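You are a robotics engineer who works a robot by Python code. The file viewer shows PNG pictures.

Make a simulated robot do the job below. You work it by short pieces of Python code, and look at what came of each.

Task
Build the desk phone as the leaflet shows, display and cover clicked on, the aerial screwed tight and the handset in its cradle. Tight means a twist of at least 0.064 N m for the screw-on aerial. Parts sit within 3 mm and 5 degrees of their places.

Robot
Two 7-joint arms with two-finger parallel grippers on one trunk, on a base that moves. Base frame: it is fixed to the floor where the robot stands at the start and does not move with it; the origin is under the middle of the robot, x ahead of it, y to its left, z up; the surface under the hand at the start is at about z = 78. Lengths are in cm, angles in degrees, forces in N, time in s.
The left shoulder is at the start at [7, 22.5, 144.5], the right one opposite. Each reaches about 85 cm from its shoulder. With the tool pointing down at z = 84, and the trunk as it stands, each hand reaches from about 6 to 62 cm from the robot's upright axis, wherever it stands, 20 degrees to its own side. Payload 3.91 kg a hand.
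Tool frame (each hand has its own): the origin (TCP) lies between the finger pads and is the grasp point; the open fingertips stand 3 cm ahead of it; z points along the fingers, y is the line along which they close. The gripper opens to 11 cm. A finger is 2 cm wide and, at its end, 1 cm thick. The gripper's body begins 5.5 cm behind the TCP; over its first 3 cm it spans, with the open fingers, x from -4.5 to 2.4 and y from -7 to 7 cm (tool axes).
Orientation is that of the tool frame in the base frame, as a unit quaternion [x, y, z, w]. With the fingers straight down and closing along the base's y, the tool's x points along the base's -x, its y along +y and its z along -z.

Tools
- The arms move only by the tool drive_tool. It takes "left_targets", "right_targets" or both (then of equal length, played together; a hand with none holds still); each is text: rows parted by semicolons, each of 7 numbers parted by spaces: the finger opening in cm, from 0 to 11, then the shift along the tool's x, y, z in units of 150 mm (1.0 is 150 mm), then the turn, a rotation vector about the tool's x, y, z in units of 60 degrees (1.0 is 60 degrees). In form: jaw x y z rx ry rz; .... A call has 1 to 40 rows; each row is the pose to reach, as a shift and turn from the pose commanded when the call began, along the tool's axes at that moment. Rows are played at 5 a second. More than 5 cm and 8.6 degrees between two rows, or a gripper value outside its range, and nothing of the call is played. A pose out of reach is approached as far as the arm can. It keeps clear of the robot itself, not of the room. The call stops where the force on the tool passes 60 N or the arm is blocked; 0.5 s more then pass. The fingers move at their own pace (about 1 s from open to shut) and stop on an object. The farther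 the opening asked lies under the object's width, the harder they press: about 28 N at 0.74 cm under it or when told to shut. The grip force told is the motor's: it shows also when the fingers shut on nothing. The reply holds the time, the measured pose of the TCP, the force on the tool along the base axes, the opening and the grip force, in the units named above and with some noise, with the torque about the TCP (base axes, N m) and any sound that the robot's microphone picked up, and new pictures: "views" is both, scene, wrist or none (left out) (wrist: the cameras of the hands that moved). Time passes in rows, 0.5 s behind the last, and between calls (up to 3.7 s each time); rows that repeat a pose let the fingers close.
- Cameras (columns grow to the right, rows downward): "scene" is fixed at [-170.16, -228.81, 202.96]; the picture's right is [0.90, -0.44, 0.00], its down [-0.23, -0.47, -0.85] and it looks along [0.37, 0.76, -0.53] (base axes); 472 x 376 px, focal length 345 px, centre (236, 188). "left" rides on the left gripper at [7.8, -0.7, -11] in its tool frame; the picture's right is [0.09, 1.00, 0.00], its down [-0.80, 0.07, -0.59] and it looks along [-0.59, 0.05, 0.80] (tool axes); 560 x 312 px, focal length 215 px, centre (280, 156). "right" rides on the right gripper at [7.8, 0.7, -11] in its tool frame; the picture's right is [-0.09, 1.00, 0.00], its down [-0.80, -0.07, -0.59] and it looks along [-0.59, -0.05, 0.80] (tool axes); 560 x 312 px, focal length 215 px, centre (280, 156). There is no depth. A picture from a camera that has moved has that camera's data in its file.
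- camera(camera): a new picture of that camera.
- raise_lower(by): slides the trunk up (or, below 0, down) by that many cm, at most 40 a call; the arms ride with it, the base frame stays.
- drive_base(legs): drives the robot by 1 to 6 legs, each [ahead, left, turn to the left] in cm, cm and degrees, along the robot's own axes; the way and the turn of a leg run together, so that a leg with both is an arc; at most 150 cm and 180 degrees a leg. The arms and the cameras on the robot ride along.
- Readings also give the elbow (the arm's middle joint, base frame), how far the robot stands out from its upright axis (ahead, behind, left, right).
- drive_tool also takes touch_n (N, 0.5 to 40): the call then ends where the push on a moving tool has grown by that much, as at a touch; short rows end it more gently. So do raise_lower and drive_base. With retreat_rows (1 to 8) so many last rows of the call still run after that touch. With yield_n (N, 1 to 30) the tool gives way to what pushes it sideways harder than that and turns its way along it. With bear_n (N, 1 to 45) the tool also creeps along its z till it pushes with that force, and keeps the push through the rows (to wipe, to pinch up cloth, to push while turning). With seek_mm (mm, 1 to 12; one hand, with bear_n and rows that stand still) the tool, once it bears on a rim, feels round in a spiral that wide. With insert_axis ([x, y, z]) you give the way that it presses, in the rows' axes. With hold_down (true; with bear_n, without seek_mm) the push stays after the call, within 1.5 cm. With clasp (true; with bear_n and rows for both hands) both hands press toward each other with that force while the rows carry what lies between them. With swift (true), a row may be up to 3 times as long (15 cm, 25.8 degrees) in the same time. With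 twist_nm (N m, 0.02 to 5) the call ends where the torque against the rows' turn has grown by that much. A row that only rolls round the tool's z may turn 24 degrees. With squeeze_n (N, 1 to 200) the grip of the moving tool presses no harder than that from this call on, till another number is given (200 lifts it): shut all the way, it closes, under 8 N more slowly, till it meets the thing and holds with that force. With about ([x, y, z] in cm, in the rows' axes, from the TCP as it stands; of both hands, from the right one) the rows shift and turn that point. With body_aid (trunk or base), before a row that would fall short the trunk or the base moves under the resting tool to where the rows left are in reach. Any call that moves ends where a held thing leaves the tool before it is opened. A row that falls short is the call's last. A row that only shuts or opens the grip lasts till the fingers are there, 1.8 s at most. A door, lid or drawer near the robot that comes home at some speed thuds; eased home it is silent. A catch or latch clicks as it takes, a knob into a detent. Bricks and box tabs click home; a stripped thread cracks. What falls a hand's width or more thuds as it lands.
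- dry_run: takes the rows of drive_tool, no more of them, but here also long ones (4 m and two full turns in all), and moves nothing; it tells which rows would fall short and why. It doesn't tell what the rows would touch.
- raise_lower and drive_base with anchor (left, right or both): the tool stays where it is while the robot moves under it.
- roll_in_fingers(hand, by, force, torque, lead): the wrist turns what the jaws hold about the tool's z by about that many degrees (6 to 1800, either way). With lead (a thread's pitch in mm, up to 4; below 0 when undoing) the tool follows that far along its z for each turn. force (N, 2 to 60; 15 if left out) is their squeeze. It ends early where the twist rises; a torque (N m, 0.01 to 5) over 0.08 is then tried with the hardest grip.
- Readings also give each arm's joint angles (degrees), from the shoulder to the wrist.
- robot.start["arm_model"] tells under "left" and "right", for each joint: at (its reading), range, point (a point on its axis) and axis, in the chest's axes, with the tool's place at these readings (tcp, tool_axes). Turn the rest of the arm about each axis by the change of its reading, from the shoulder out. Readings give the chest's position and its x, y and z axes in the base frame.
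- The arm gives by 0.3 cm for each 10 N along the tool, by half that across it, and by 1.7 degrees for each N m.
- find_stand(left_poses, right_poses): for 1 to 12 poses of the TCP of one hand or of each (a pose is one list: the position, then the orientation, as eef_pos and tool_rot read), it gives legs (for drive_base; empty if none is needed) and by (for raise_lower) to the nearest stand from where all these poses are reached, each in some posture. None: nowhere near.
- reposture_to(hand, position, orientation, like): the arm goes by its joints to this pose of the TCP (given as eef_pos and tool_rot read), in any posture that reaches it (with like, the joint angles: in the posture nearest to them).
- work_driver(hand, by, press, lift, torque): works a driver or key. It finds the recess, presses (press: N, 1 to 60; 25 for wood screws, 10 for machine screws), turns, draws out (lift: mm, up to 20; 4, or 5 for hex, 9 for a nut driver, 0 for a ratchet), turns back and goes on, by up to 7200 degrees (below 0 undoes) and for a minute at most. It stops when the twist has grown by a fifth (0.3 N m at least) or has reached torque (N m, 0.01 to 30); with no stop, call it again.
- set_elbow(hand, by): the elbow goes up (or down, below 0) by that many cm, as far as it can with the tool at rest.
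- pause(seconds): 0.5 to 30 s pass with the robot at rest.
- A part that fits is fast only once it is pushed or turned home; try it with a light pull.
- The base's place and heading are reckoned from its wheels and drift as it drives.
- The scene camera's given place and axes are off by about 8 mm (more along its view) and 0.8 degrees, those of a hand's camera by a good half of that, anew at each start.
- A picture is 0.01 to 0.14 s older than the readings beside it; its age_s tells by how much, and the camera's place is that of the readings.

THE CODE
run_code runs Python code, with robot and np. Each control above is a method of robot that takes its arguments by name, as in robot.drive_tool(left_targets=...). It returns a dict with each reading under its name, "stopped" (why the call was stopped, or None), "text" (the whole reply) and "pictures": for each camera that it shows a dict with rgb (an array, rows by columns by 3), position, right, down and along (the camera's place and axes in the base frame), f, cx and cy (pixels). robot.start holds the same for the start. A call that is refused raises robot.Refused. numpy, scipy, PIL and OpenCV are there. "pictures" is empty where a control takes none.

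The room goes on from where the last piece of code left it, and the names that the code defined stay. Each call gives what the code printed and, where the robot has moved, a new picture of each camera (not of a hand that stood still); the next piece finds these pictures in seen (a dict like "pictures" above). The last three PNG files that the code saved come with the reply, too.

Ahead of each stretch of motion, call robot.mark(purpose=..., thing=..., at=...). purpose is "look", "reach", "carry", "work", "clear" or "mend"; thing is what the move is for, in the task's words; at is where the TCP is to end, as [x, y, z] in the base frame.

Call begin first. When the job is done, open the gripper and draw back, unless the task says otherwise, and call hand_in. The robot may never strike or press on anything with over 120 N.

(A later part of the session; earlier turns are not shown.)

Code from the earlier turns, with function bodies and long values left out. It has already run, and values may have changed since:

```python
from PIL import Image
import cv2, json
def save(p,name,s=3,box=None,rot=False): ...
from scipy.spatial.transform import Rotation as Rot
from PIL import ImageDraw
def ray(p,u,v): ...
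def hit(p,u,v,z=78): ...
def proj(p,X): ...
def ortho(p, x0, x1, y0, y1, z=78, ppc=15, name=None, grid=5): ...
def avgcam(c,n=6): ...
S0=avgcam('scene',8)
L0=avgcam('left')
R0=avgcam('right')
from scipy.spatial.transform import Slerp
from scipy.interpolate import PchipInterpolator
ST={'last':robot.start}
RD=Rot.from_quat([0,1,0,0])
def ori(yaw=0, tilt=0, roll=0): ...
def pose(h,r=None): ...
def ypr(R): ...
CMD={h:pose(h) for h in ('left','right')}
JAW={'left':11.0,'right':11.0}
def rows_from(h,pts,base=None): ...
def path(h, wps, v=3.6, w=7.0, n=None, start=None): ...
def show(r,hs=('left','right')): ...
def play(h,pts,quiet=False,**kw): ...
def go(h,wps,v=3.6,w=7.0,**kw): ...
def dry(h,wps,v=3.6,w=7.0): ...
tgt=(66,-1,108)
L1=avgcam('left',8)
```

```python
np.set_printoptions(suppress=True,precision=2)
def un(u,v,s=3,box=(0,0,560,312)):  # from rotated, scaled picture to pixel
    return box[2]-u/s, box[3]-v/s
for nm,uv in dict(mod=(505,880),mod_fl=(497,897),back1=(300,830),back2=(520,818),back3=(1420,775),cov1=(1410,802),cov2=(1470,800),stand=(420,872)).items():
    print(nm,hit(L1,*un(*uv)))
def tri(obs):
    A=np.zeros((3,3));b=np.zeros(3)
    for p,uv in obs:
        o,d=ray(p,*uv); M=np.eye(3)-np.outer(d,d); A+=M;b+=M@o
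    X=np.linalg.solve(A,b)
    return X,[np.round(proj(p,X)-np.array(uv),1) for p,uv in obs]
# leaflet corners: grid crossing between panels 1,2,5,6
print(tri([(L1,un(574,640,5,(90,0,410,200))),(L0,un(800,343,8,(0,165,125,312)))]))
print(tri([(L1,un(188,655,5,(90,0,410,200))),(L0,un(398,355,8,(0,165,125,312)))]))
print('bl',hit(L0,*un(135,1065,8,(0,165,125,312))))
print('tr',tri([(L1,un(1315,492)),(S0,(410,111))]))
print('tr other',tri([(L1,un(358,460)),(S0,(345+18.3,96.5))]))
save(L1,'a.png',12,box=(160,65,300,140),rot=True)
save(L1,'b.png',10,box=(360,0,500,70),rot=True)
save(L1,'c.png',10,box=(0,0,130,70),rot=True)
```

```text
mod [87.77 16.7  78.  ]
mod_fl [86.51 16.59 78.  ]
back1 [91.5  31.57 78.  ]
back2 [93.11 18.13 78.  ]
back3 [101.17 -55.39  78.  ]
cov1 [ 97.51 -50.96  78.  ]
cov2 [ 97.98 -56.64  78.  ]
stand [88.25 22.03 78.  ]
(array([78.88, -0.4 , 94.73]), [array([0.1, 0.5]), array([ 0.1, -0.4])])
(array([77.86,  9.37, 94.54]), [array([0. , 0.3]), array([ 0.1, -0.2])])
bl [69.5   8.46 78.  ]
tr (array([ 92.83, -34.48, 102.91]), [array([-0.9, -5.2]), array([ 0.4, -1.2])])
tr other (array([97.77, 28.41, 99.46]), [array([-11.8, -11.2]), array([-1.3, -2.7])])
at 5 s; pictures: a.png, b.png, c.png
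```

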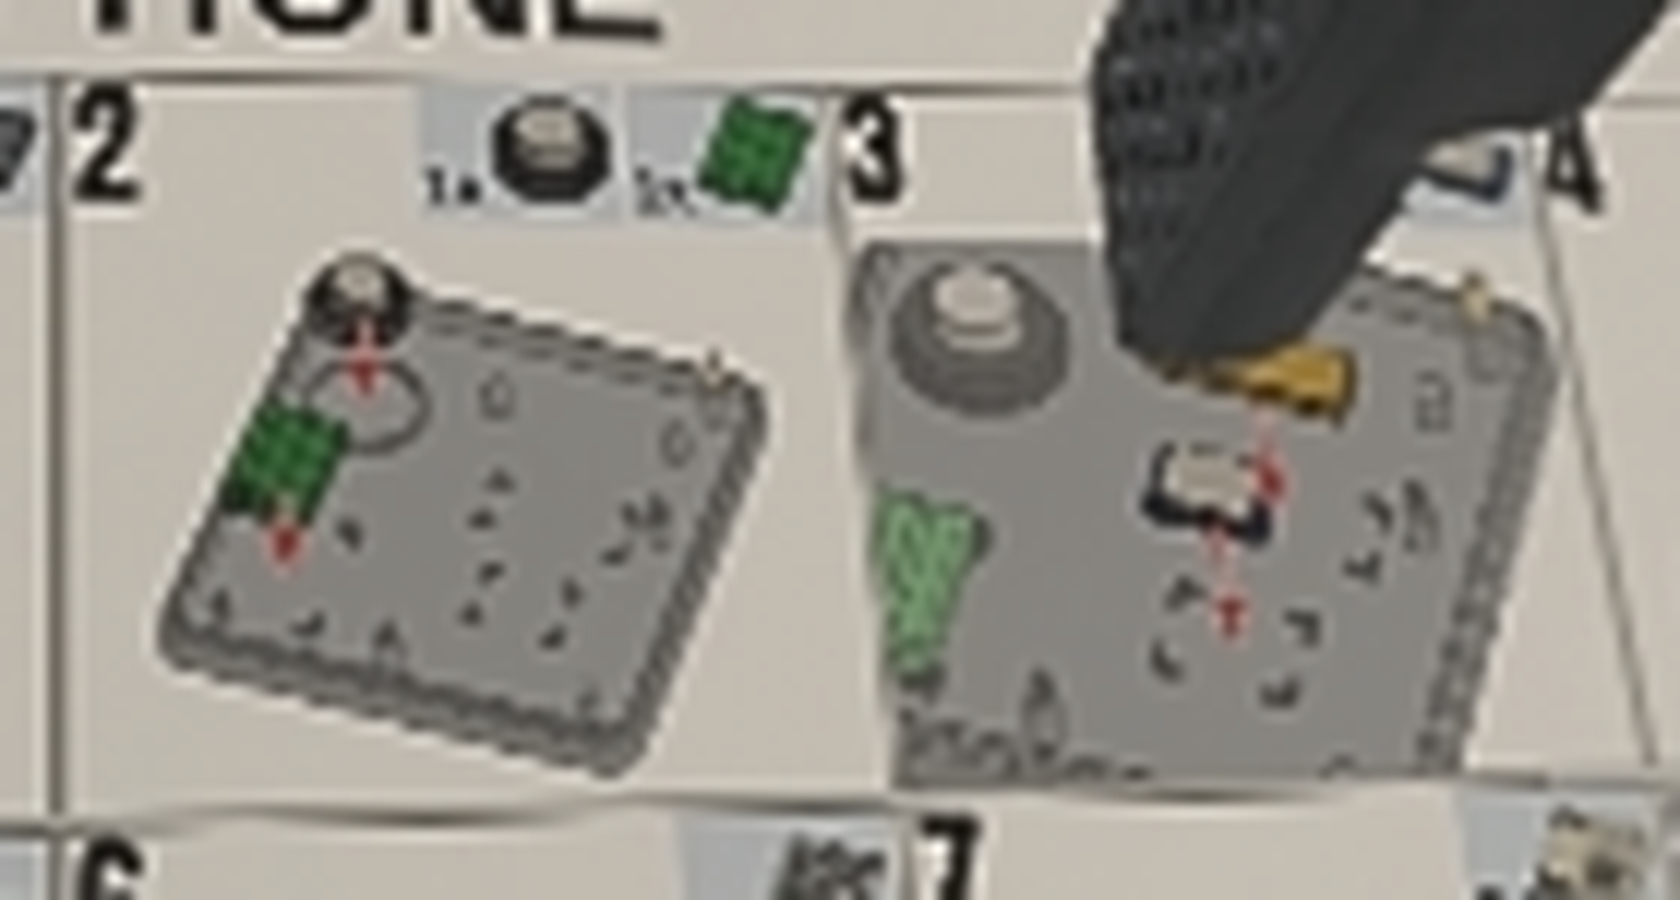

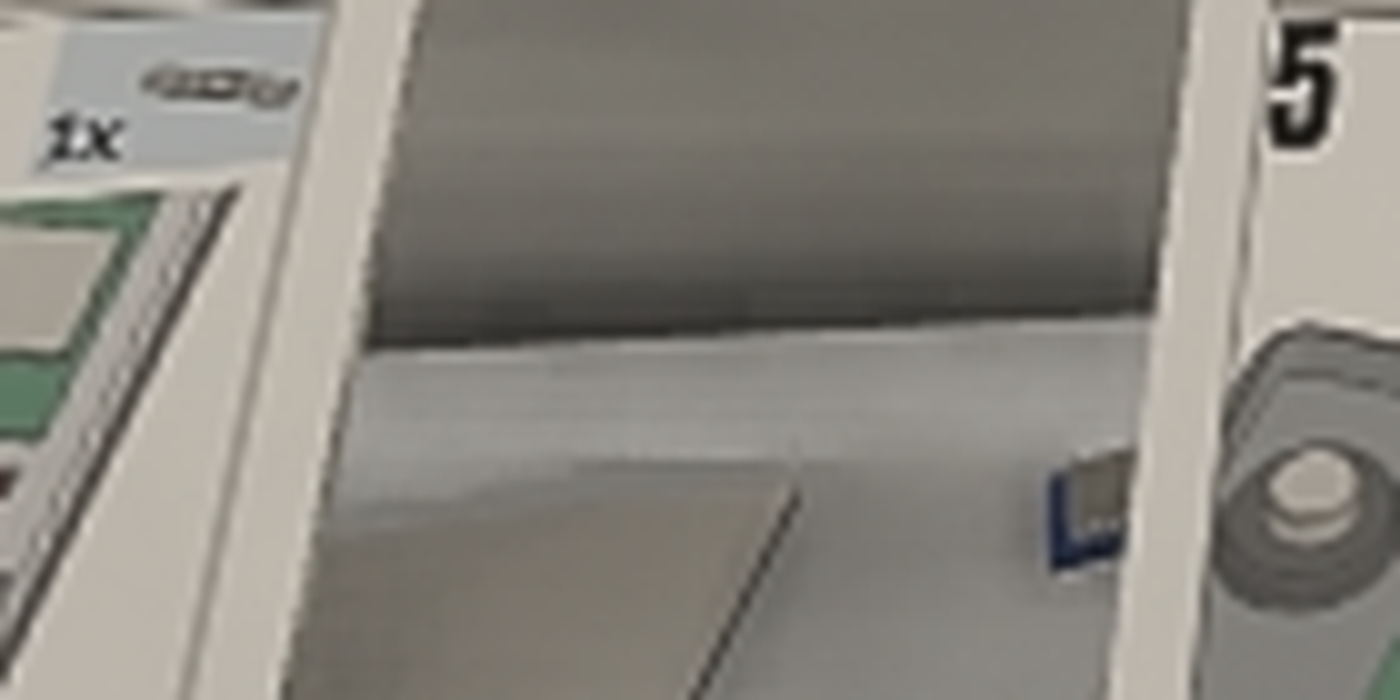

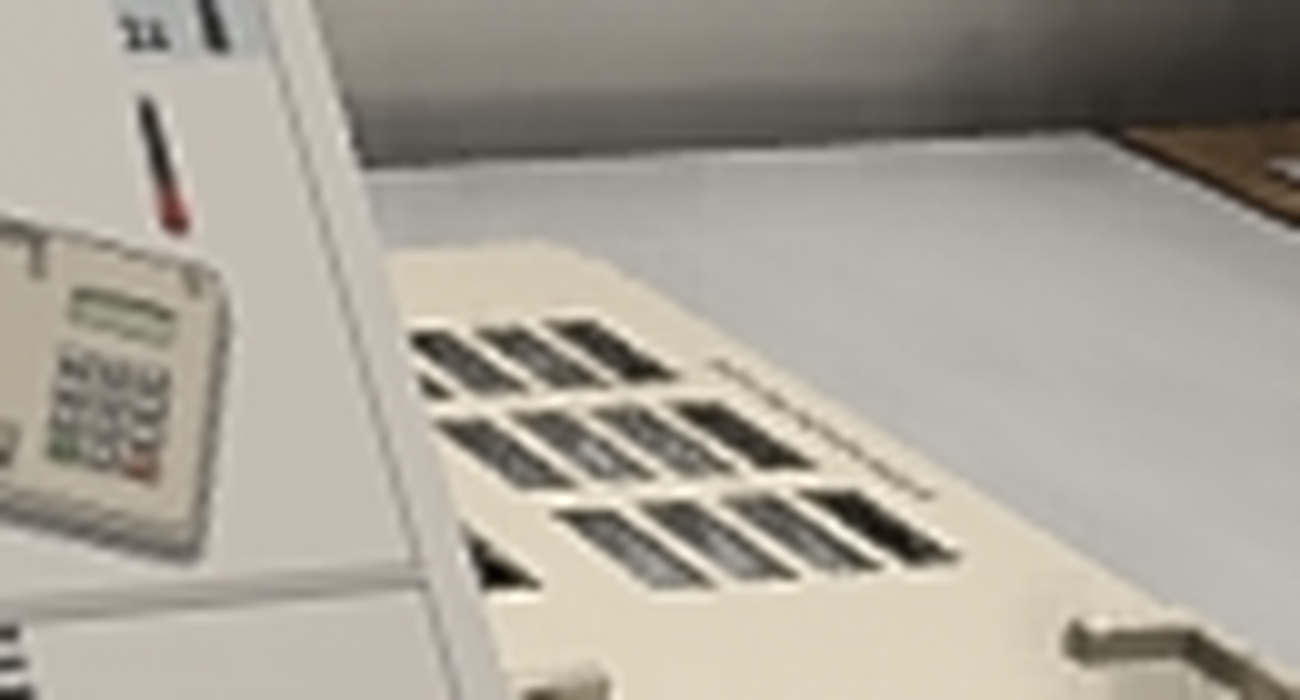

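```python
PICS={}
def snap(name,h='left',n=6):
    p=avgcam(h,n); p['tcp']=pose(h); p['cmd']=CMD[h]; p['hand']=h; p['open']=ST['last'][h+'_opening']; PICS[name]=p; return p
L1['tcp']=pose('left'); L1['cmd']=CMD['left']; L1['hand']='left'; L1['open']=11; PICS['L1']=L1
L0['tcp']=pose('left',robot.start); L0['cmd']=L0['tcp']; L0['hand']='left'; L0['open']=11; PICS['L0']=L0
R0['tcp']=pose('right',robot.start); R0['cmd']=R0['tcp']; R0['hand']='right'; R0['open']=11; PICS['R0']=R0
for p in (L0,L1,R0):
    t,R=p['tcp']; print(R.inv().apply(p['position']-t),np.round(R.inv().apply([p['right'],p['down'],p['along']]),4).tolist())
robot.mark(purpose='reach',thing='speaker',at=[47.3,8.3,82])
r=go('left',[((57,3,100),ori(-2,24),11)])
L2=snap('L2')
t,R=L2['tcp']; p=L2; print(R.inv().apply(p['position']-t),np.round(R.inv().apply([p['right'],p['down'],p['along']]),4).tolist())
save(L2,'a.png',3,rot=True)
save(L2,'b.png',6,box=(80,60,360,200),rot=True)
```

```text
[  7.97  -0.69 -11.13] [[0.0897, 0.9959, 0.0003], [-0.7994, 0.0722, -0.5964], [-0.594, 0.0533, 0.8026]]
[  7.98  -0.76 -11.33] [[0.0885, 0.9961, 0.0006], [-0.8003, 0.0716, -0.5953], [-0.5929, 0.0522, 0.8034]]
[  7.8    0.78 -10.92] [[-0.0885, 0.9961, 0.0026], [-0.8011, -0.0696, -0.5943], [-0.5919, -0.0547, 0.8042]]
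t 6.3 stopped: None
  left [ 56.83   3.16 100.1 ] ypr [-2.17 23.91 -0.24] F [-0.6, -0.1, -0.5] T [-0.01, 0.03, -0.02] open 11.0 grip 0.0 q [15.4, -5.4, -30.2, 79.1, 26.5, -71.7, 2.0] elb [16.68, 18.67, 116.03]
   left joints allow a turn about the tool's z of : [340.0, -10.0]
  cmd [ 57.   3. 100.] [-2. 24.  0.] rows 6
[  7.94  -0.87 -11.03] [[0.0887, 0.9961, -0.0003], [-0.7992, 0.071, -0.5969], [-0.5946, 0.0533, 0.8023]]
at 6 s; pictures: scene, left, a.png, b.png
```

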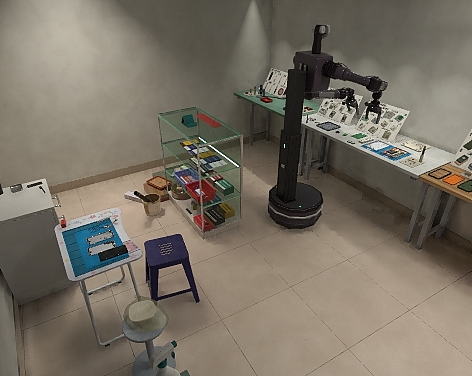

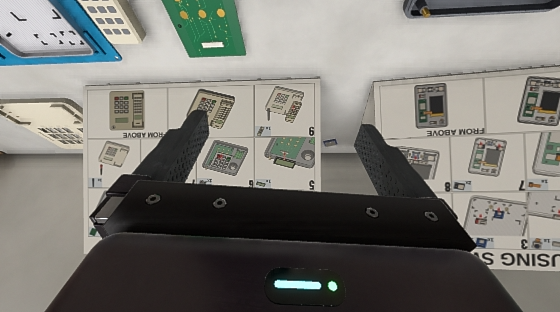

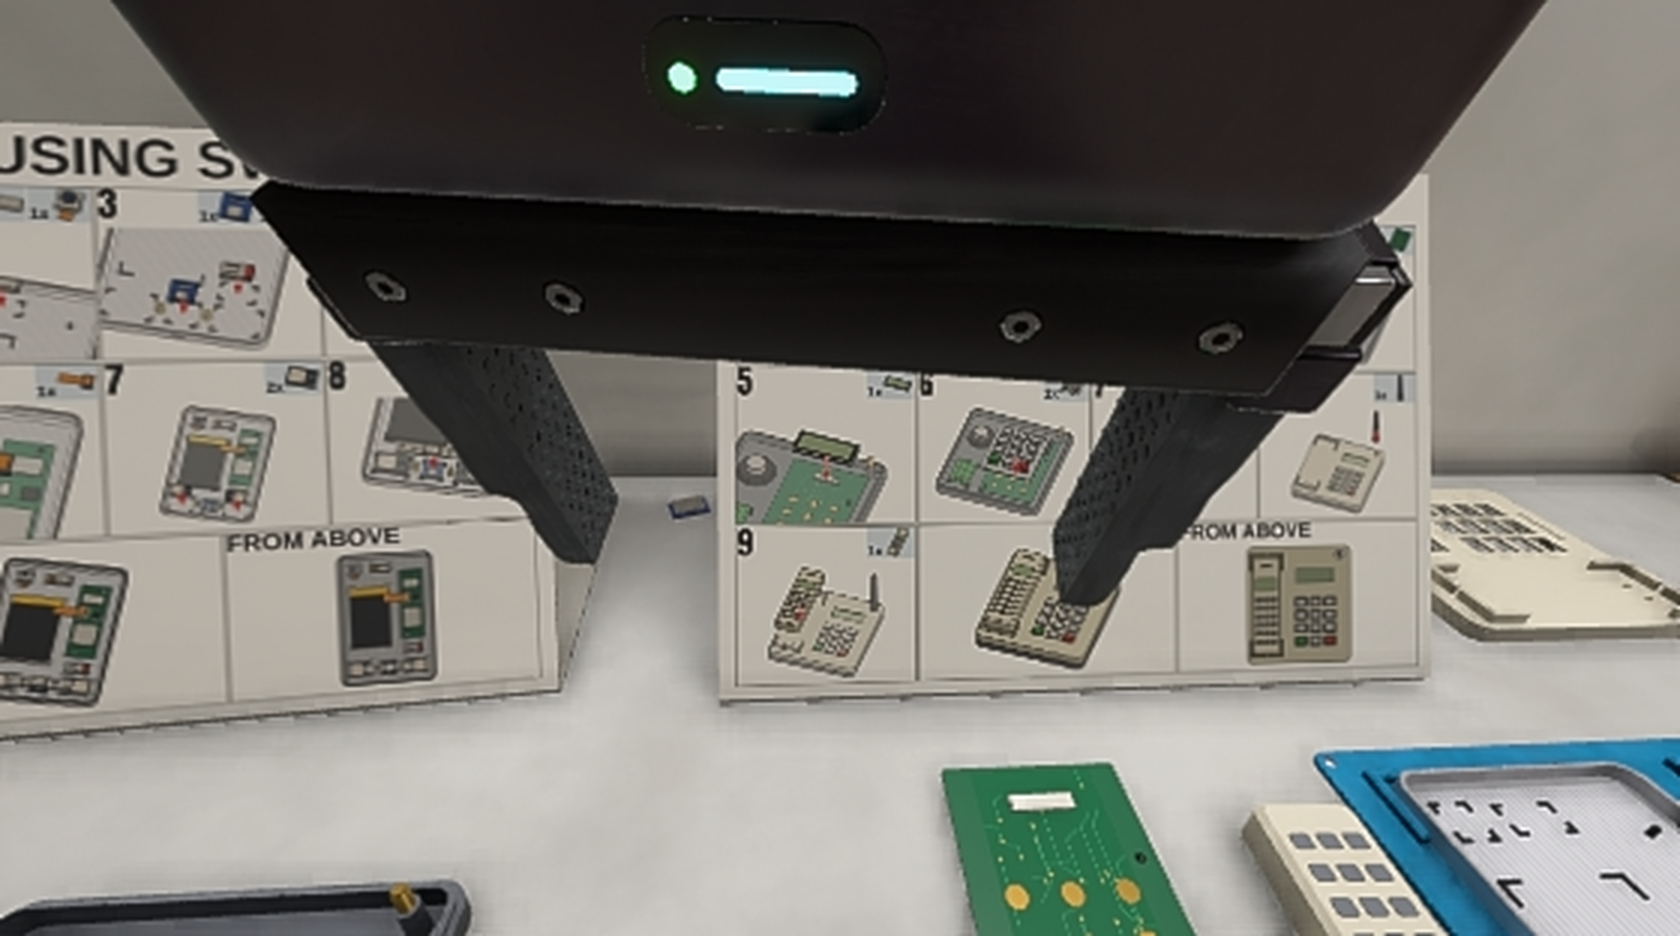

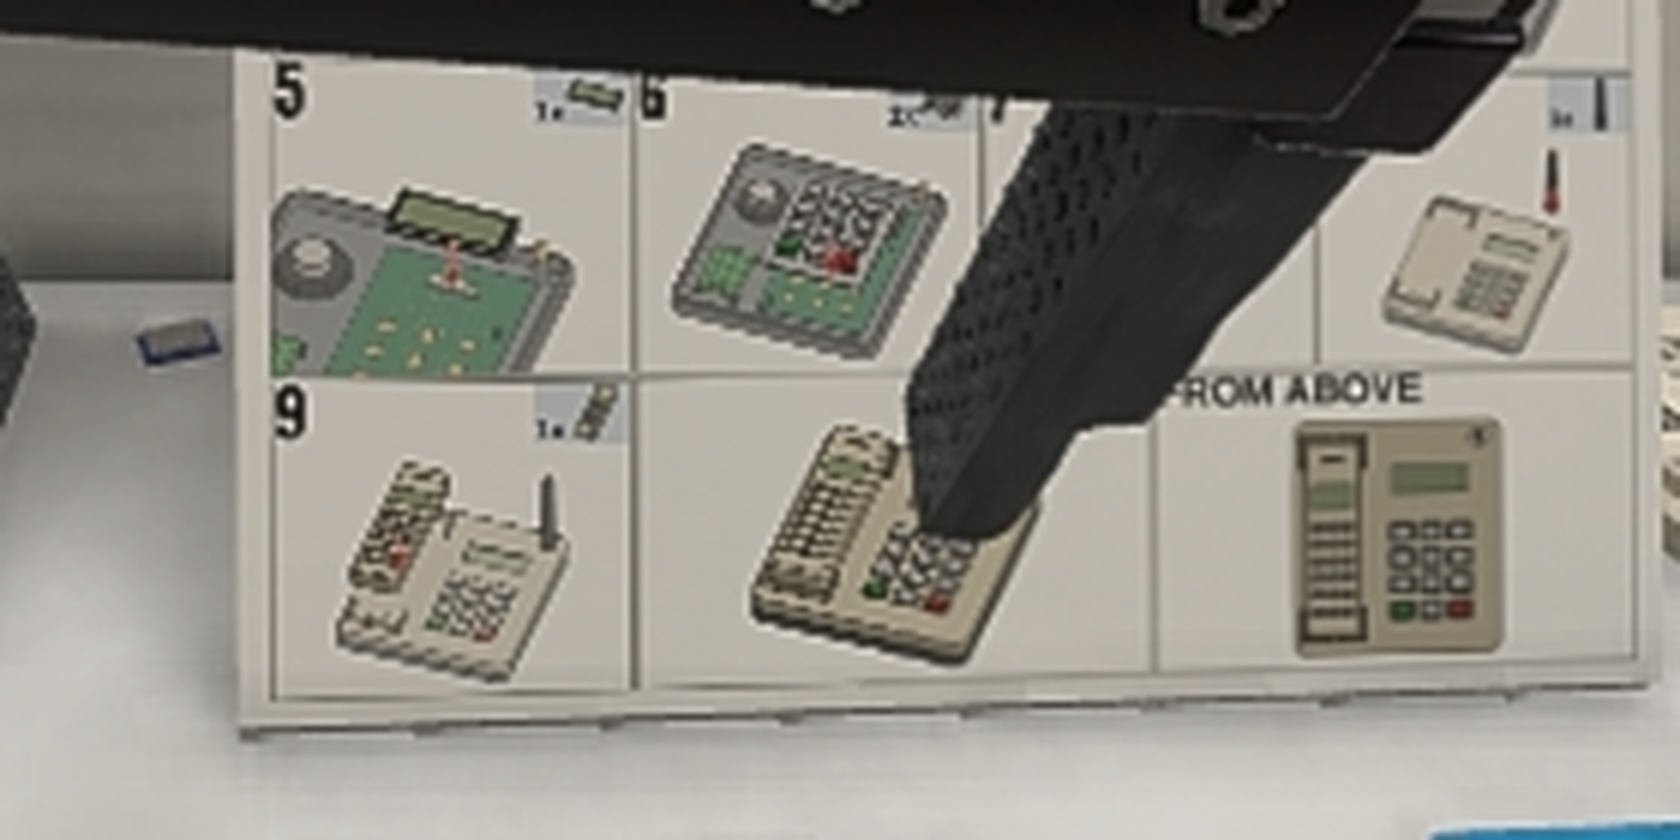

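```python
r=go('left',[((46,8.5,91),ori(6,0),11)])
L3=snap('L3')
save(L3,'a.png',3,rot=True)
ortho(L3,36,70,-25,40,ppc=25,name='b.png')
```

```text
t 8.1 stopped: None
  left [45.87  8.5  90.99] ypr [5.96 0.01 0.23] F [0.0, -0.5, 0.7] T [0.0, 0.0, 0.02] open 11.0 grip 0.1 q [6.3, -4.9, -22.5, 77.7, 26.9, -84.7, 1.9] elb [12.16, 19.29, 115.03]
   left joints allow a turn about the tool's z of : [340.0, -30.0]
  cmd [46.   8.5 91. ] [ 6. -0.  0.] rows 7
at 8 s; pictures: scene, left, a.png, b.png
```

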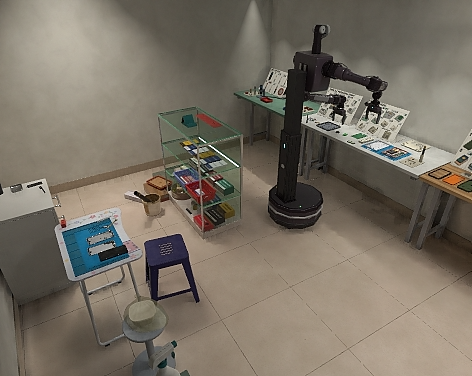

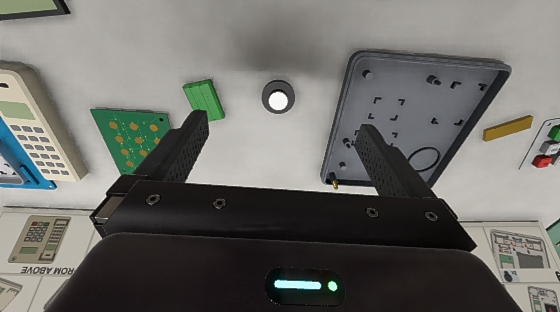

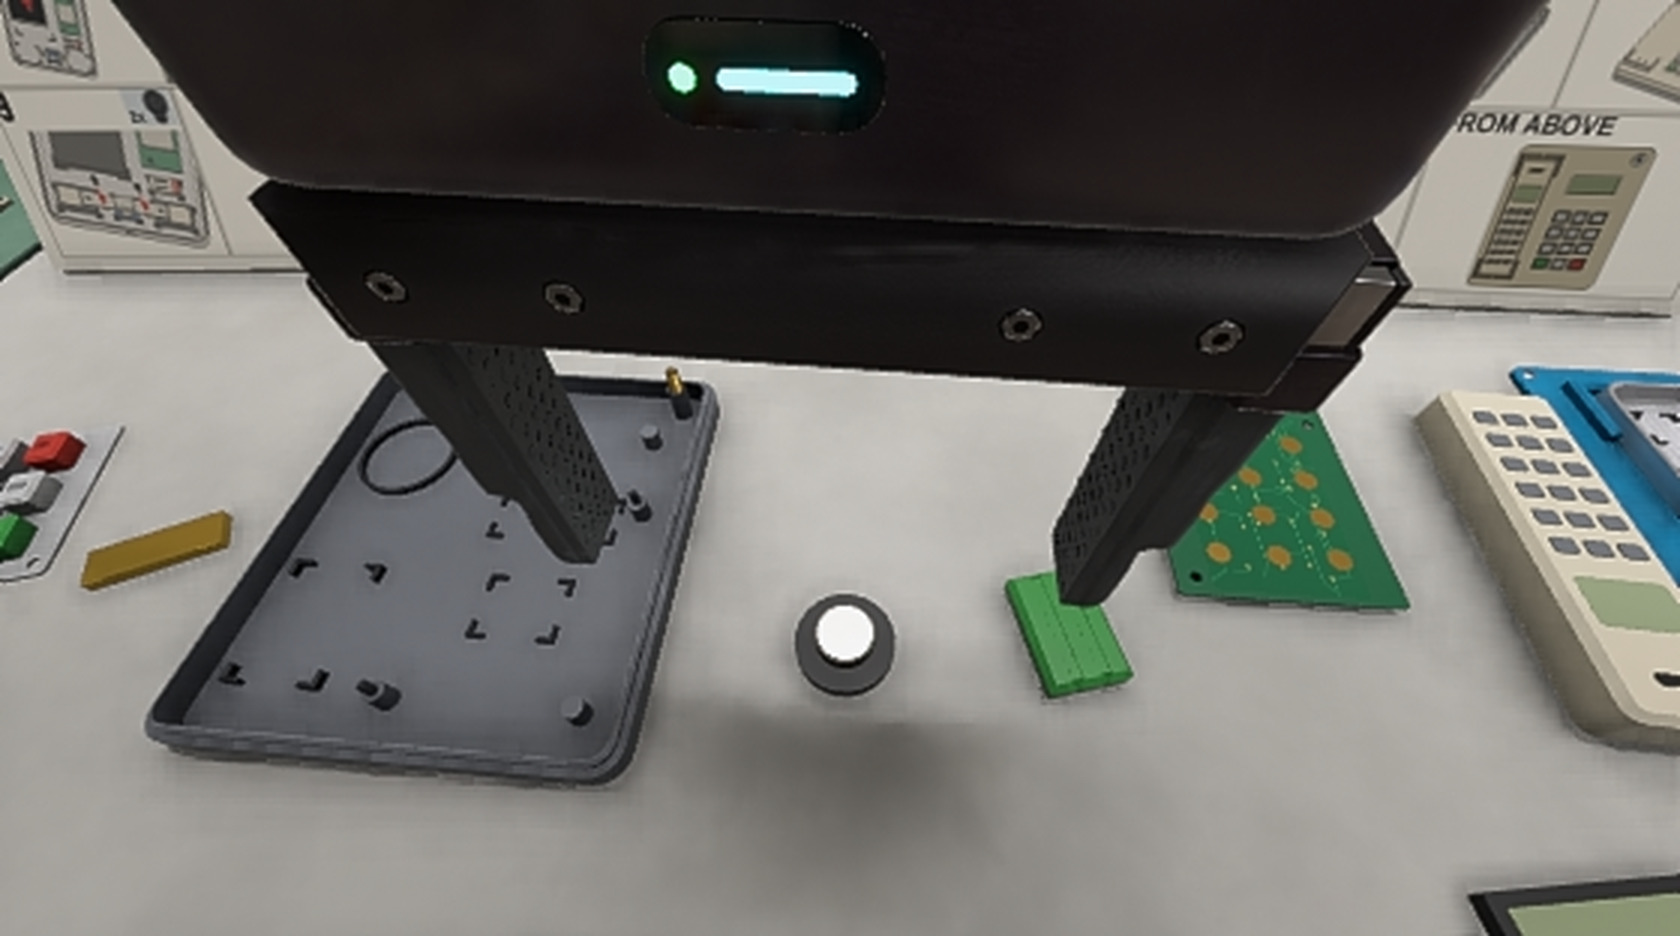

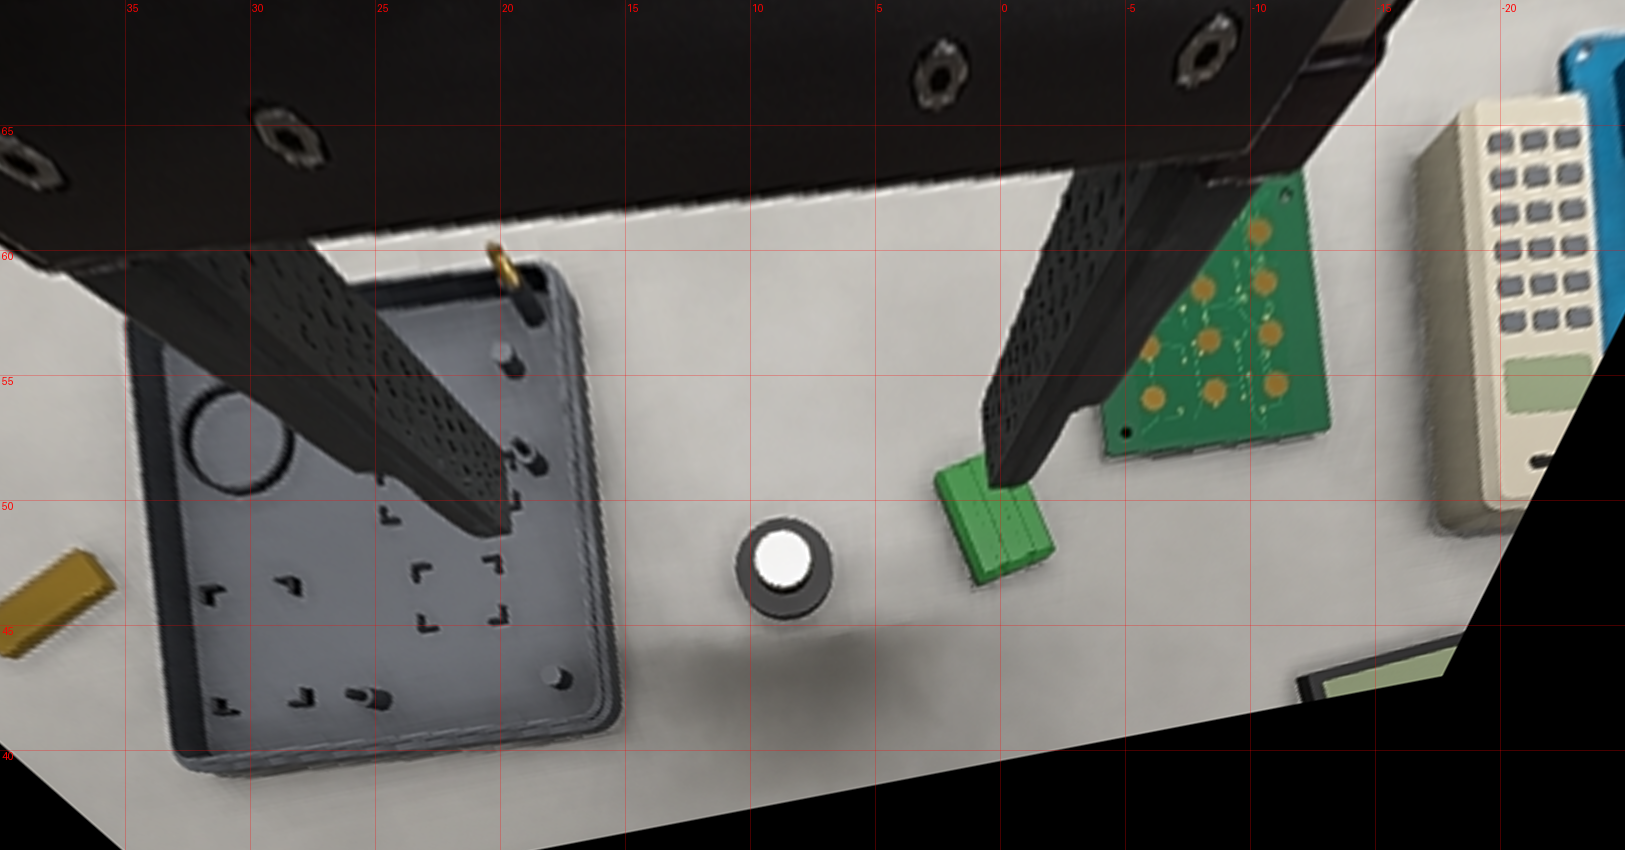

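```python
def zoom(p,box,s=12,name=None,marks=None,step=5,gam=1.0):
    a=np.asarray(p['rgb'] if isinstance(p,dict) else p,float)
    a=255*(np.clip(a,0,255)/255)**gam
    im=Image.fromarray(a.astype(np.uint8)).crop(box).resize(((box[2]-box[0])*s,(box[3]-box[1])*s),Image.BICUBIC)
    d=ImageDraw.Draw(im,'RGBA')
    if step:
        for u in range(-(-box[0]//step)*step,box[2],step):
            d.line([((u-box[0])*s,0),((u-box[0])*s,im.height)],fill=(255,0,0,45)); d.text(((u-box[0])*s+2,2),str(u),fill=(255,0,0,255))
        for v in range(-(-box[1]//step)*step,box[3],step):
            d.line([(0,(v-box[1])*s),(im.width,(v-box[1])*s)],fill=(255,0,0,45)); d.text((2,(v-box[1])*s+2),str(v),fill=(255,0,0,255))
    for m in (marks or []):
        m=np.atleast_2d(m); q=[((a-box[0])*s,(b-box[1])*s) for a,b in m]
        if len(q)==1: d.ellipse([q[0][0]-2,q[0][1]-2,q[0][0]+2,q[0][1]+2],fill=(0,255,255,255))
        else: d.line(q,fill=(0,255,255,200))
    if name: im.save(name)
    return im
def side(ims,name):
    W=sum(i.width for i in ims);H=max(i.height for i in ims); o=Image.new('RGB',(W,H)); x=0
    for i in ims: o.paste(i,(x,0)); x+=i.width
    o.save(name)
side([zoom(L1,(160,100,220,190),12,gam=0.6),zoom(L1,(345,110,405,200),12,gam=0.6)],'a.png')
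side([zoom(L0,(160,100,220,190),12,gam=0.6),zoom(L0,(345,110,405,200),12,gam=0.6)],'b.png')
side([zoom(L1,(u-10,v-10,u+10,v+10),18,gam=0.6) for u,v in [(153,199),(220,203),(372,212),(431,216)]],'c.png')
```

```text
at 8 s; pictures: a.png, b.png, c.png
```

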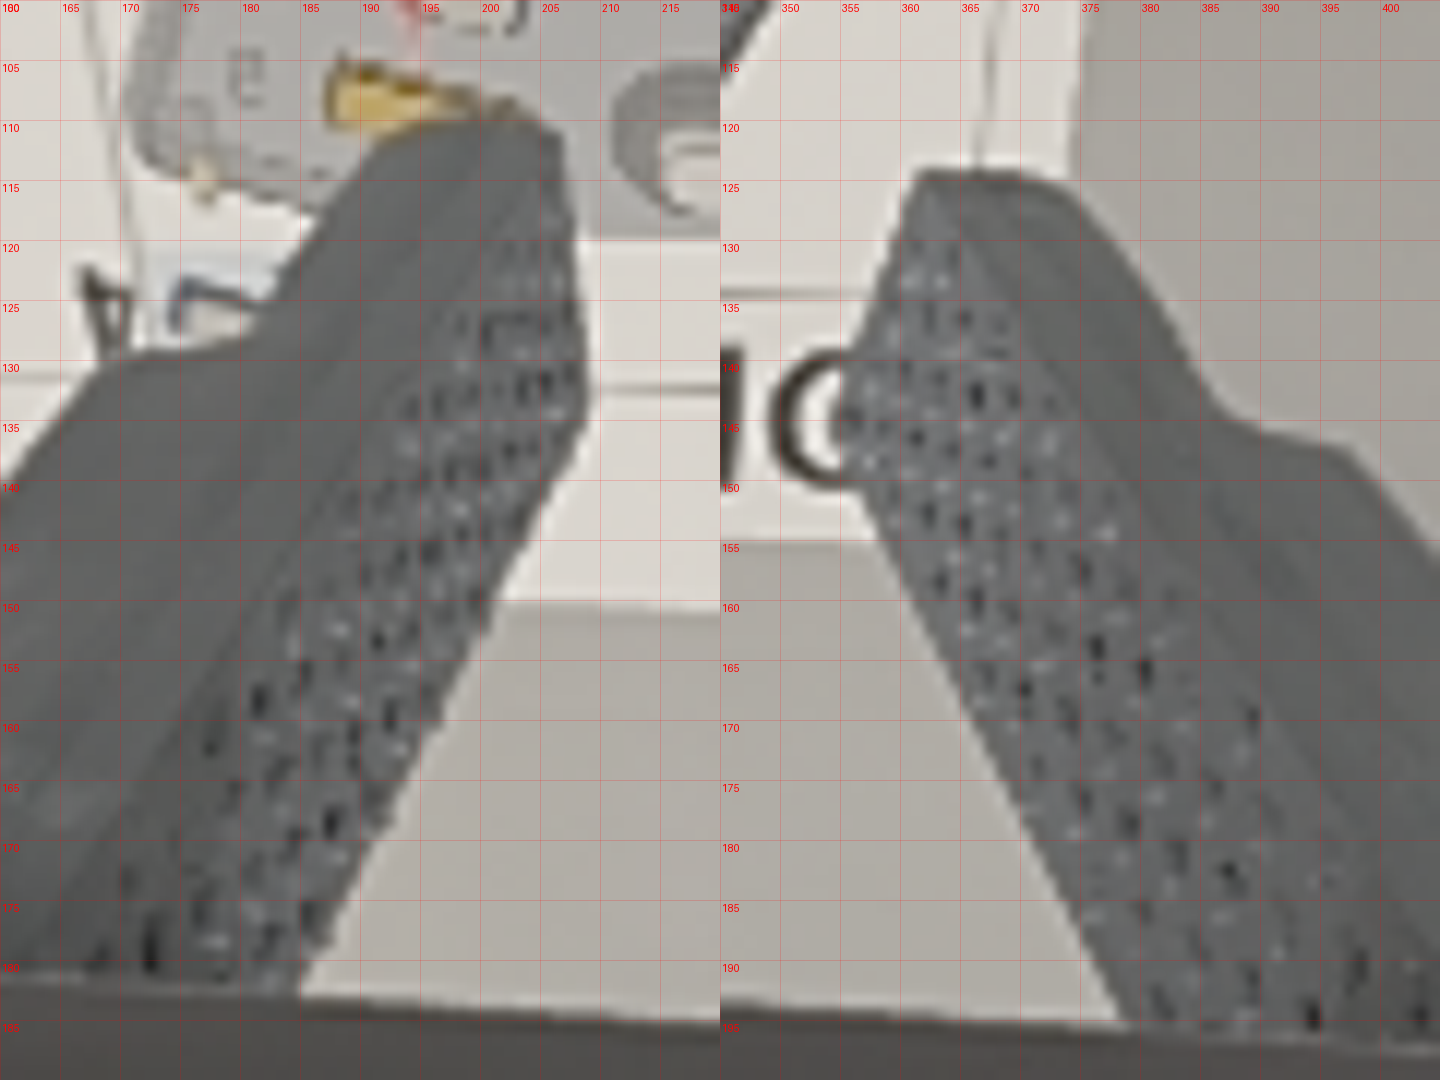

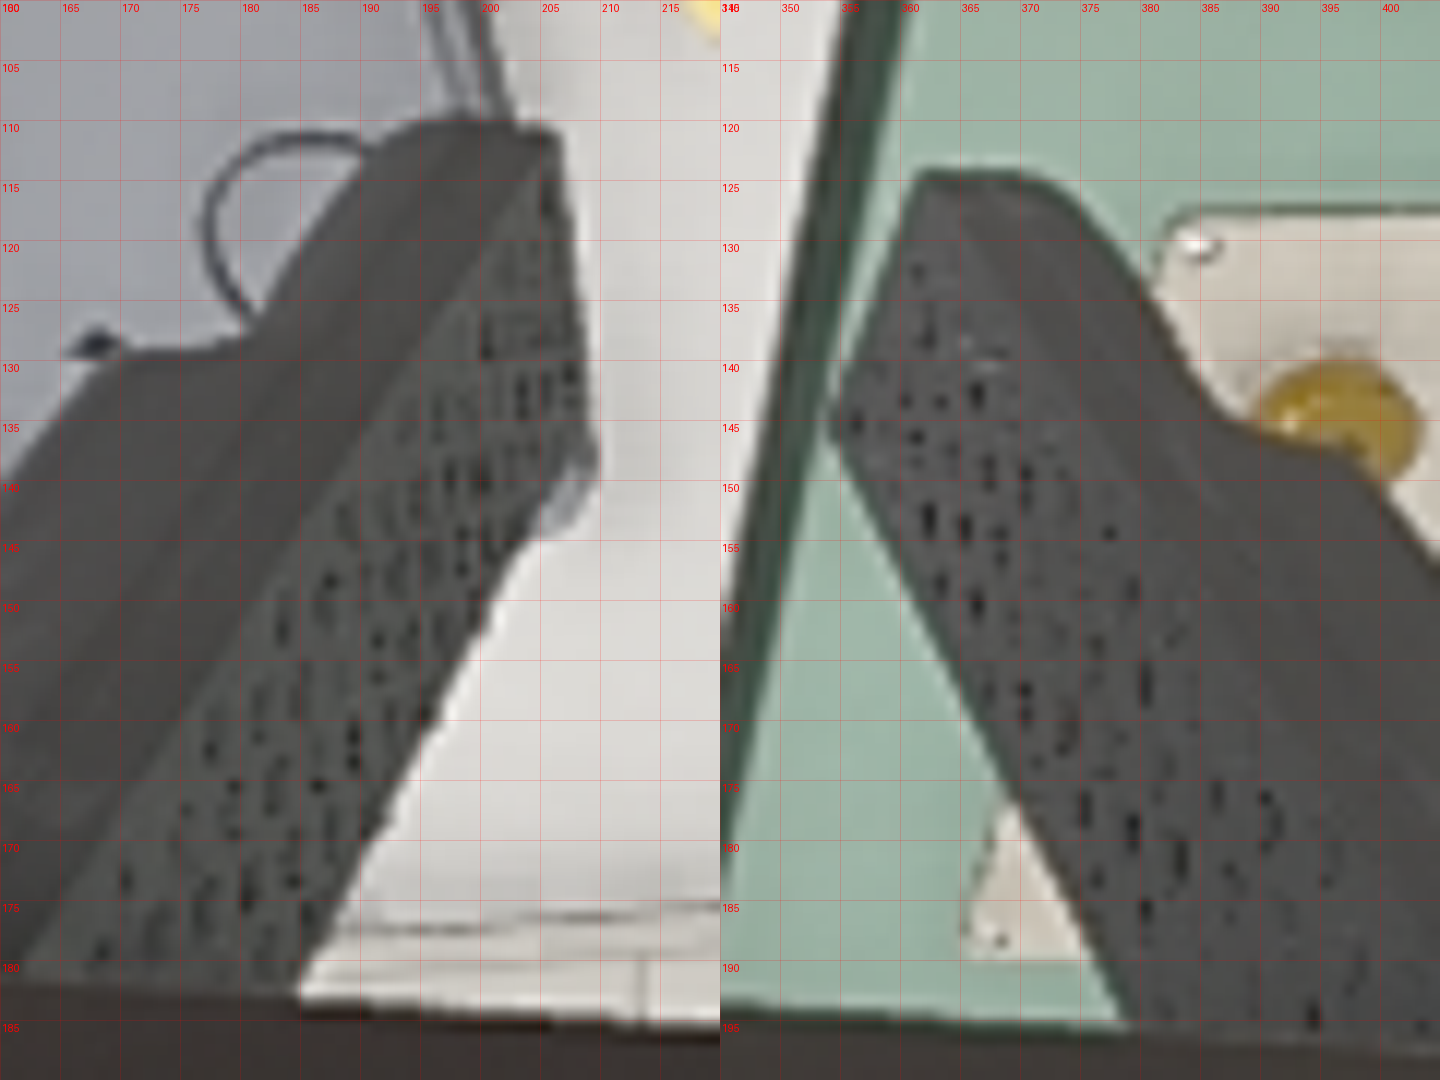

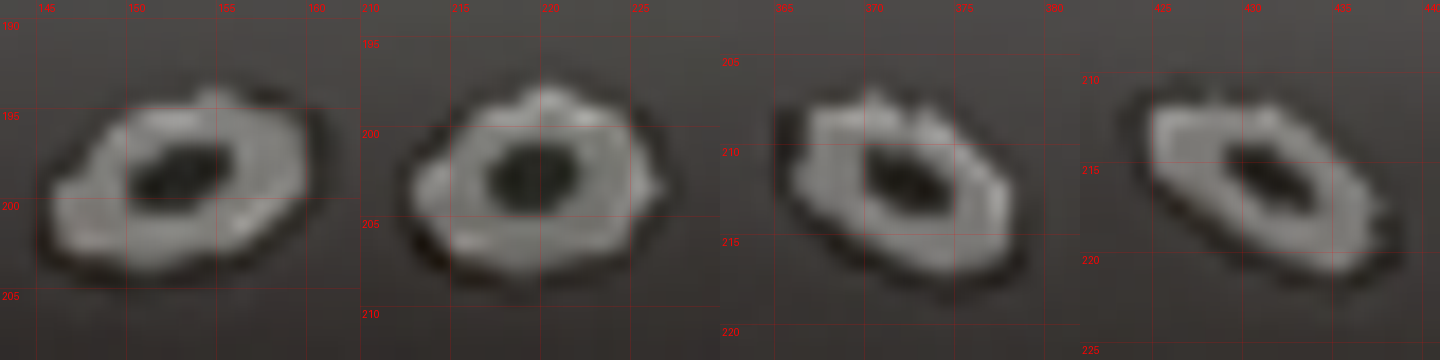

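```python
from scipy.optimize import least_squares
from scipy.sparse import lil_matrix
def orthon(M):
    U,_,V=np.linalg.svd(M); return U@V
NOM={'left':(np.array([7.83,-0.70,-11.0]),orthon(np.array([[0.089,0.996,0],[-0.7997,0.0715,-0.596],[-0.5936,0.053,0.803]]))),
     'right':(np.array([7.83,0.70,-11.0]),orthon(np.array([[-0.089,0.996,0],[-0.7997,-0.0715,-0.596],[-0.5936,-0.053,0.803]])))}
for k,p in PICS.items():
    t,R=p['tcp']; t2,R2=p['cmd']; print(k,R.inv().apply(p['position']-t),R2.inv().apply(p['position']-t2), t-t2)
HE={'left':np.zeros(6),'right':np.zeros(6)}
def camof(h,t,R,he=None):
    he=HE[h] if he is None else he
    c,A=NOM[h]; A=Rot.from_rotvec(he[3:6],degrees=True).apply(A)
    A=R.apply(A)
    return dict(position=t+R.apply(c+he[:3]),right=A[0],down=A[1],along=A[2],f=214.8,cx=280.,cy=156.)
def bestpose(p):
    h=p['hand']; c,A=NOM[h]
    Rc=Rot.from_matrix(orthon(np.array([p['right'],p['down'],p['along']]).T@A))
    R=Rot.concatenate([Rc,p['tcp'][1]]).mean()
    tc=p['position']-R.apply(c)
    return (tc+p['tcp'][0])/2,R
I0=Rot.identity()
tc=camof('left',np.zeros(3),I0)
def hitp(p,u,v,n,d0):
    o,d=ray(p,u,v); n=np.array(n,float); return o+d*(d0-o@n)/(d@n)
for uv,y in [((206.7,110.8),-5.5),((209.4,134.8),-5.5),((184.8,182.8),-5.5),((361.3,124.2),5.5),((353.8,145.8),5.5),((378.8,195.5),5.5)]:
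    print(hitp(tc,*uv,(0,1,0),y))
def V(k):
    p=PICS[k]; t,R=p.get('fit') or bestpose(p)
    q=camof(p['hand'],t,R); q['rgb']=p['rgb']; return q
# leaflet corners
A_bl=hit(V('L2'),*un(720,702)); A_br=hit(V('L2'),*un(1428,679))
A_tr=tri([(V('L1'),un(1315,492)),(V('L2'),un(1428,175))]); print(A_bl,A_br,A_tr)
B_br=hit(V('L2'),*un(560,690)); B_bl=hit(V('L0'),*un(697,433)); print(B_bl,B_br)
B_m=tri([(V('L1'),un(97*0+42,522)),(V('L2'),un(322,187))]); print(B_m)
print('module',tri([(V('L1'),un(497,897)),(V('L2'),un(670,521))]))
```

```text
L1 [  7.98  -0.76 -11.33] [  7.99  -0.77 -11.44] [-0.08 -0.01  0.07]
L0 [  7.97  -0.69 -11.13] [  7.97  -0.69 -11.13] [0. 0. 0.]
R0 [  7.8    0.78 -10.92] [  7.8    0.78 -10.92] [0. 0. 0.]
L2 [  7.94  -0.87 -11.03] [  8.04  -0.64 -11.21] [-0.17  0.16  0.1 ]
L3 [  7.95  -0.7  -11.06] [  8.08  -0.73 -11.05] [-0.13  0.   -0.01]
[ 0.58 -5.5   3.76]
[-1.45 -5.5   3.7 ]
[-1.44 -5.5  -1.78]
[1.3  5.5  2.17]
[-0.48  5.5   2.15]
[-0.44  5.5  -2.8 ]
[69.4   9.35 78.  ] [ 74.32 -32.78  78.  ] (array([ 89.28, -31.  , 104.54]), [array([-0.3,  0.1]), array([ 0.3, -0.1])])
[61.47 59.28 78.  ] [69.54 18.3  78.  ]
(array([ 78.43,  29.6 , 102.35]), [array([-0.1, -0.1]), array([0.1, 0.1])])
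module (array([87.69, 17.15, 77.03]), [array([0.2, 0.2]), array([-0.2, -0.1])])
at 8 s; pictures: none, as the robot has not moved
```

```python
GM=np.zeros((312,560),np.uint8)
cv2.fillPoly(GM,[np.array([(35,312),(95,235),(86,215),(115,175),(135,172),(167,127),(180,125),(192,108),(208,108),(212,135),(188,181),(375,193),(351,146),(360,122),(375,123),(388,143),(399,145),(440,196),(480,245),(475,255),(528,312)],np.int32)],1)
def gray(p): return np.asarray(p['rgb'],np.float32)
def plane_img(p,O,U,Vv,ext,ppc,mask=GM):
    a=np.arange(ext[0],ext[1],1/ppc); b=np.arange(ext[2],ext[3],1/ppc)
    W=O+a[None,:,None]*U+b[:,None,None]*Vv
    uv=proj(p,W).astype(np.float32)-0.5
    uv[((W-p['position'])@p['along'])<1]=-50
    im=cv2.remap(gray(p),uv[...,0],uv[...,1],cv2.INTER_CUBIC)
    ok=cv2.remap((1-mask).astype(np.uint8),uv[...,0],uv[...,1],cv2.INTER_NEAREST)
    return im,ok,W
def match_plane(keys,O,U,Vv,ext,ppc=12,hw=14,sr=16,thr=0.8,nmax=60):
    ims={k:plane_img(V(k),O,U,Vv,ext,ppc,PICS[k].get('mask',GM)) for k in keys}
    ims={k:(cv2.GaussianBlur(a,(0,0),1.3),b,c) for k,(a,b,c) in ims.items()}
    tracks=[]; used=np.ones(ims[keys[0]][1].shape,np.uint8)
    for k in keys:
        im,ok,W=ims[k]
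        m=cv2.erode(ok,np.ones((2*hw+3,2*hw+3),np.uint8),borderValue=0)*used
        cs=cv2.goodFeaturesToTrack(im.mean(2),nmax,0.03,hw*1.3,mask=m,blockSize=hw)
        if cs is None: continue
        for x,y in cs[:,0].astype(int):
            T=im[y-hw:y+hw+1,x-hw:x+hw+1]
            tr=[(k,proj(V(k),W[y,x]))]
            for k2 in keys:
                if k2==k: continue
                im2,ok2,_=ims[k2]
                y0,x0=max(0,y-hw-sr),max(0,x-hw-sr)
                Sx=im2[y0:y+hw+sr+1,x0:x+hw+sr+1]
                c=cv2.matchTemplate(Sx,T,cv2.TM_CCOEFF_NORMED)
                j,i=np.unravel_index(np.argmax(c),c.shape)
                if c[j,i]<thr or j in(0,c.shape[0]-1) or i in (0,c.shape[1]-1): continue
                if ok2[y0+j:y0+j+2*hw+1,x0+i:x0+i+2*hw+1].min()==0: continue
                di=0.5*(c[j,i-1]-c[j,i+1])/(c[j,i-1]-2*c[j,i]+c[j,i+1]); dj=0.5*(c[j-1,i]-c[j+1,i])/(c[j-1,i]-2*c[j,i]+c[j+1,i])
                X=W[y0+j+hw,x0+i+hw]+di/ppc*U+dj/ppc*Vv
                tr.append((k2,proj(V(k2),X)))
            if len(tr)>1: tracks.append(tr); cv2.circle(used,(int(x),int(y)),int(hw*1.3),0,-1)
    return tracks
def unit(v): v=np.array(v,float); return v/np.linalg.norm(v)
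UA=unit(A_br-A_bl); w=A_tr[0]-A_bl; VA=unit(w-UA*(w@UA))
UB=unit(B_br-B_bl); w=B_m[0]-B_bl; VB=unit(w-UB*(w@UB))
print(UA,VA,UB,VB)
ks=['L2','L1','L3','L0']
TA=match_plane(ks,A_bl,UA,VA,(-2,45,-1,33)); TB=match_plane(ks,B_bl,UB,VB,(-2,45,-1,33))
TT=match_plane(['L3','L2','L0'],np.array([0,0,78.]),np.array([1.,0,0]),np.array([0,1.,0]),(36,70,-30,56),ppc=16,hw=12,sr=18,thr=0.8)
print(len(TA),len(TB),len(TT))
for t in TT: X,e=tri([(V(k),uv) for k,uv in t]); print([k for k,_ in t],X,np.ravel(e))
```

```text
[ 0.12 -0.99  0.  ] [0.49 0.06 0.87] [ 0.19 -0.98  0.  ] [0.4  0.08 0.91]
73 6 47
['L3', 'L2'] [61.1  21.53 76.45] [ 0.7  0.5 -0.9 -0.5]
['L3', 'L2'] [58.4  19.07 79.14] [ 0.9  0.6 -1.1 -0.6]
['L3', 'L2'] [ 62.14 -18.42  80.18] [ 0.9  0.3 -0.9 -0.4]
['L3', 'L2'] [ 62.92 -18.98  78.31] [ 4.7  2.2 -4.9 -2.7]
['L3', 'L2'] [ 62.18 -19.59  80.2 ] [ 1.   0.3 -1.  -0.4]
['L3', 'L2'] [ 59.4  -17.4   80.19] [ 0.9  0.3 -1.  -0.5]
['L3', 'L2'] [ 59.46 -18.58  80.19] [ 1.   0.4 -1.1 -0.5]
['L3', 'L2'] [ 64.34 -22.47  76.75] [ 1.   0.3 -1.  -0.4]
['L3', 'L2'] [ 64.83 -25.42  79.1 ] [ 1.3  0.4 -1.3 -0.5]
['L3', 'L2'] [ 59.57 -19.76  80.2 ] [ 1.1  0.4 -1.1 -0.5]
['L3', 'L2'] [ 61.97 -17.23  80.18] [ 0.9  0.3 -0.9 -0.4]
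['L3', 'L2'] [ 60.12 -19.25  78.21] [ 5.2  2.5 -5.6 -3.3]
['L3', 'L0'] [48.81 45.65 78.2 ] [ 0.1 -0.2 -0.   0.2]
['L3', 'L2'] [ 67.56 -22.63  78.38] [ 0.7  0.2 -0.7 -0.2]
['L3', 'L2'] [ 61.64 -20.31  80.22] [ 1.   0.3 -1.  -0.4]
['L3', 'L0'] [45.27 19.78 78.5 ] [ 0.  -0.1  0.   0.1]
['L3', 'L0'] [47.07 22.93 78.48] [-0.  0. -0. -0.]
['L3', 'L0'] [44.91 22.74 78.48] [ 0.  -0.1  0.   0.1]
['L3', 'L0'] [42.21 27.43 78.5 ] [ 0.1 -0.2  0.   0.1]
['L3', 'L0'] [46.22 30.78 78.46] [ 0. -0.  0.  0.]
['L3', 'L0'] [49.16 24.21 78.48] [-0.  0. -0. -0.]
['L3', 'L0'] [46.56 27.86 78.51] [ 0. -0.  0.  0.]
['L3', 'L0'] [55.11 19.6  78.53] [-0.1  0.3  0.  -0.2]
['L3', 'L0'] [46.77  1.09 78.62] [-0.   0.5 -0.1 -0.3]
['L3', 'L2'] [58.57 18.17 78.81] [ 0.3  0.2 -0.4 -0.2]
['L3', 'L0'] [41.66 30.23 78.46] [ 0.1 -0.2  0.   0.2]
['L3', 'L0'] [50.06 46.06 78.24] [-0.3  0.7  0.  -0.6]
['L3', 'L0'] [42.85 17.38 78.29] [-0.1  0.3 -0.1 -0.2]
['L3', 'L0'] [50.58  2.64 78.74] [ 0.1 -0.6  0.   0.4]
['L3', 'L2'] [ 63.22 -16.02  79.79] [ 1.1  0.4 -1.1 -0.5]
['L3', 'L2'] [ 63.63 -24.39  78.66] [ 0.9  0.3 -0.9 -0.4]
['L3', 'L2'] [ 66.18 -24.54  78.97] [ 1.1  0.3 -1.1 -0.4]
['L2', 'L3'] [ 61.64 -19.09  78.25] [-5.1 -2.9  4.8  2.3]
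['L2', 'L3'] [ 62.98 -18.93  78.29] [-4.8 -2.6  4.6  2.1]
['L2', 'L3'] [ 62.23 -20.04  80.2 ] [-1.  -0.4  1.   0.3]
['L2', 'L3'] [ 60.17 -19.25  78.21] [-5.6 -3.2  5.2  2.4]
['L2', 'L0'] [65.31 -2.61 78.76] [-0.1 -0.5  0.   0.3]
['L2', 'L3'] [ 63.38 -16.15  79.67] [-1.2 -0.5  1.1  0.4]
['L2', 'L3'] [ 66.81 -23.82  78.68] [-0.7 -0.3  0.8  0.2]
['L2', 'L3'] [58.64 17.84 77.61] [-0.7 -0.4  0.6  0.4]
['L2', 'L0'] [67.29 29.47 77.8 ] [ 0.  -0.3  0.   0.2]
['L2', 'L0'] [64.99 39.87 78.14] [ 0.2 -0.6  0.   0.4]
['L0', 'L3'] [59.3  16.08 78.26] [ 0.2 -1.  -0.3  1.4]
['L0', 'L3'] [55.17 19.03 78.53] [ 0.  -0.2 -0.1  0.3]
['L0', 'L3'] [46.08 44.36 78.05] [ 0.  -2.5 -1.4  3.2]
['L0', 'L3'] [46.87 46.32 77.62] [-0.1  2.1  1.3 -2.7]
['L0', 'L3'] [44.97 22.43 78.48] [ 0.   0.1  0.  -0.1]
at 8 s; pictures: none, as the robot has not moved
```

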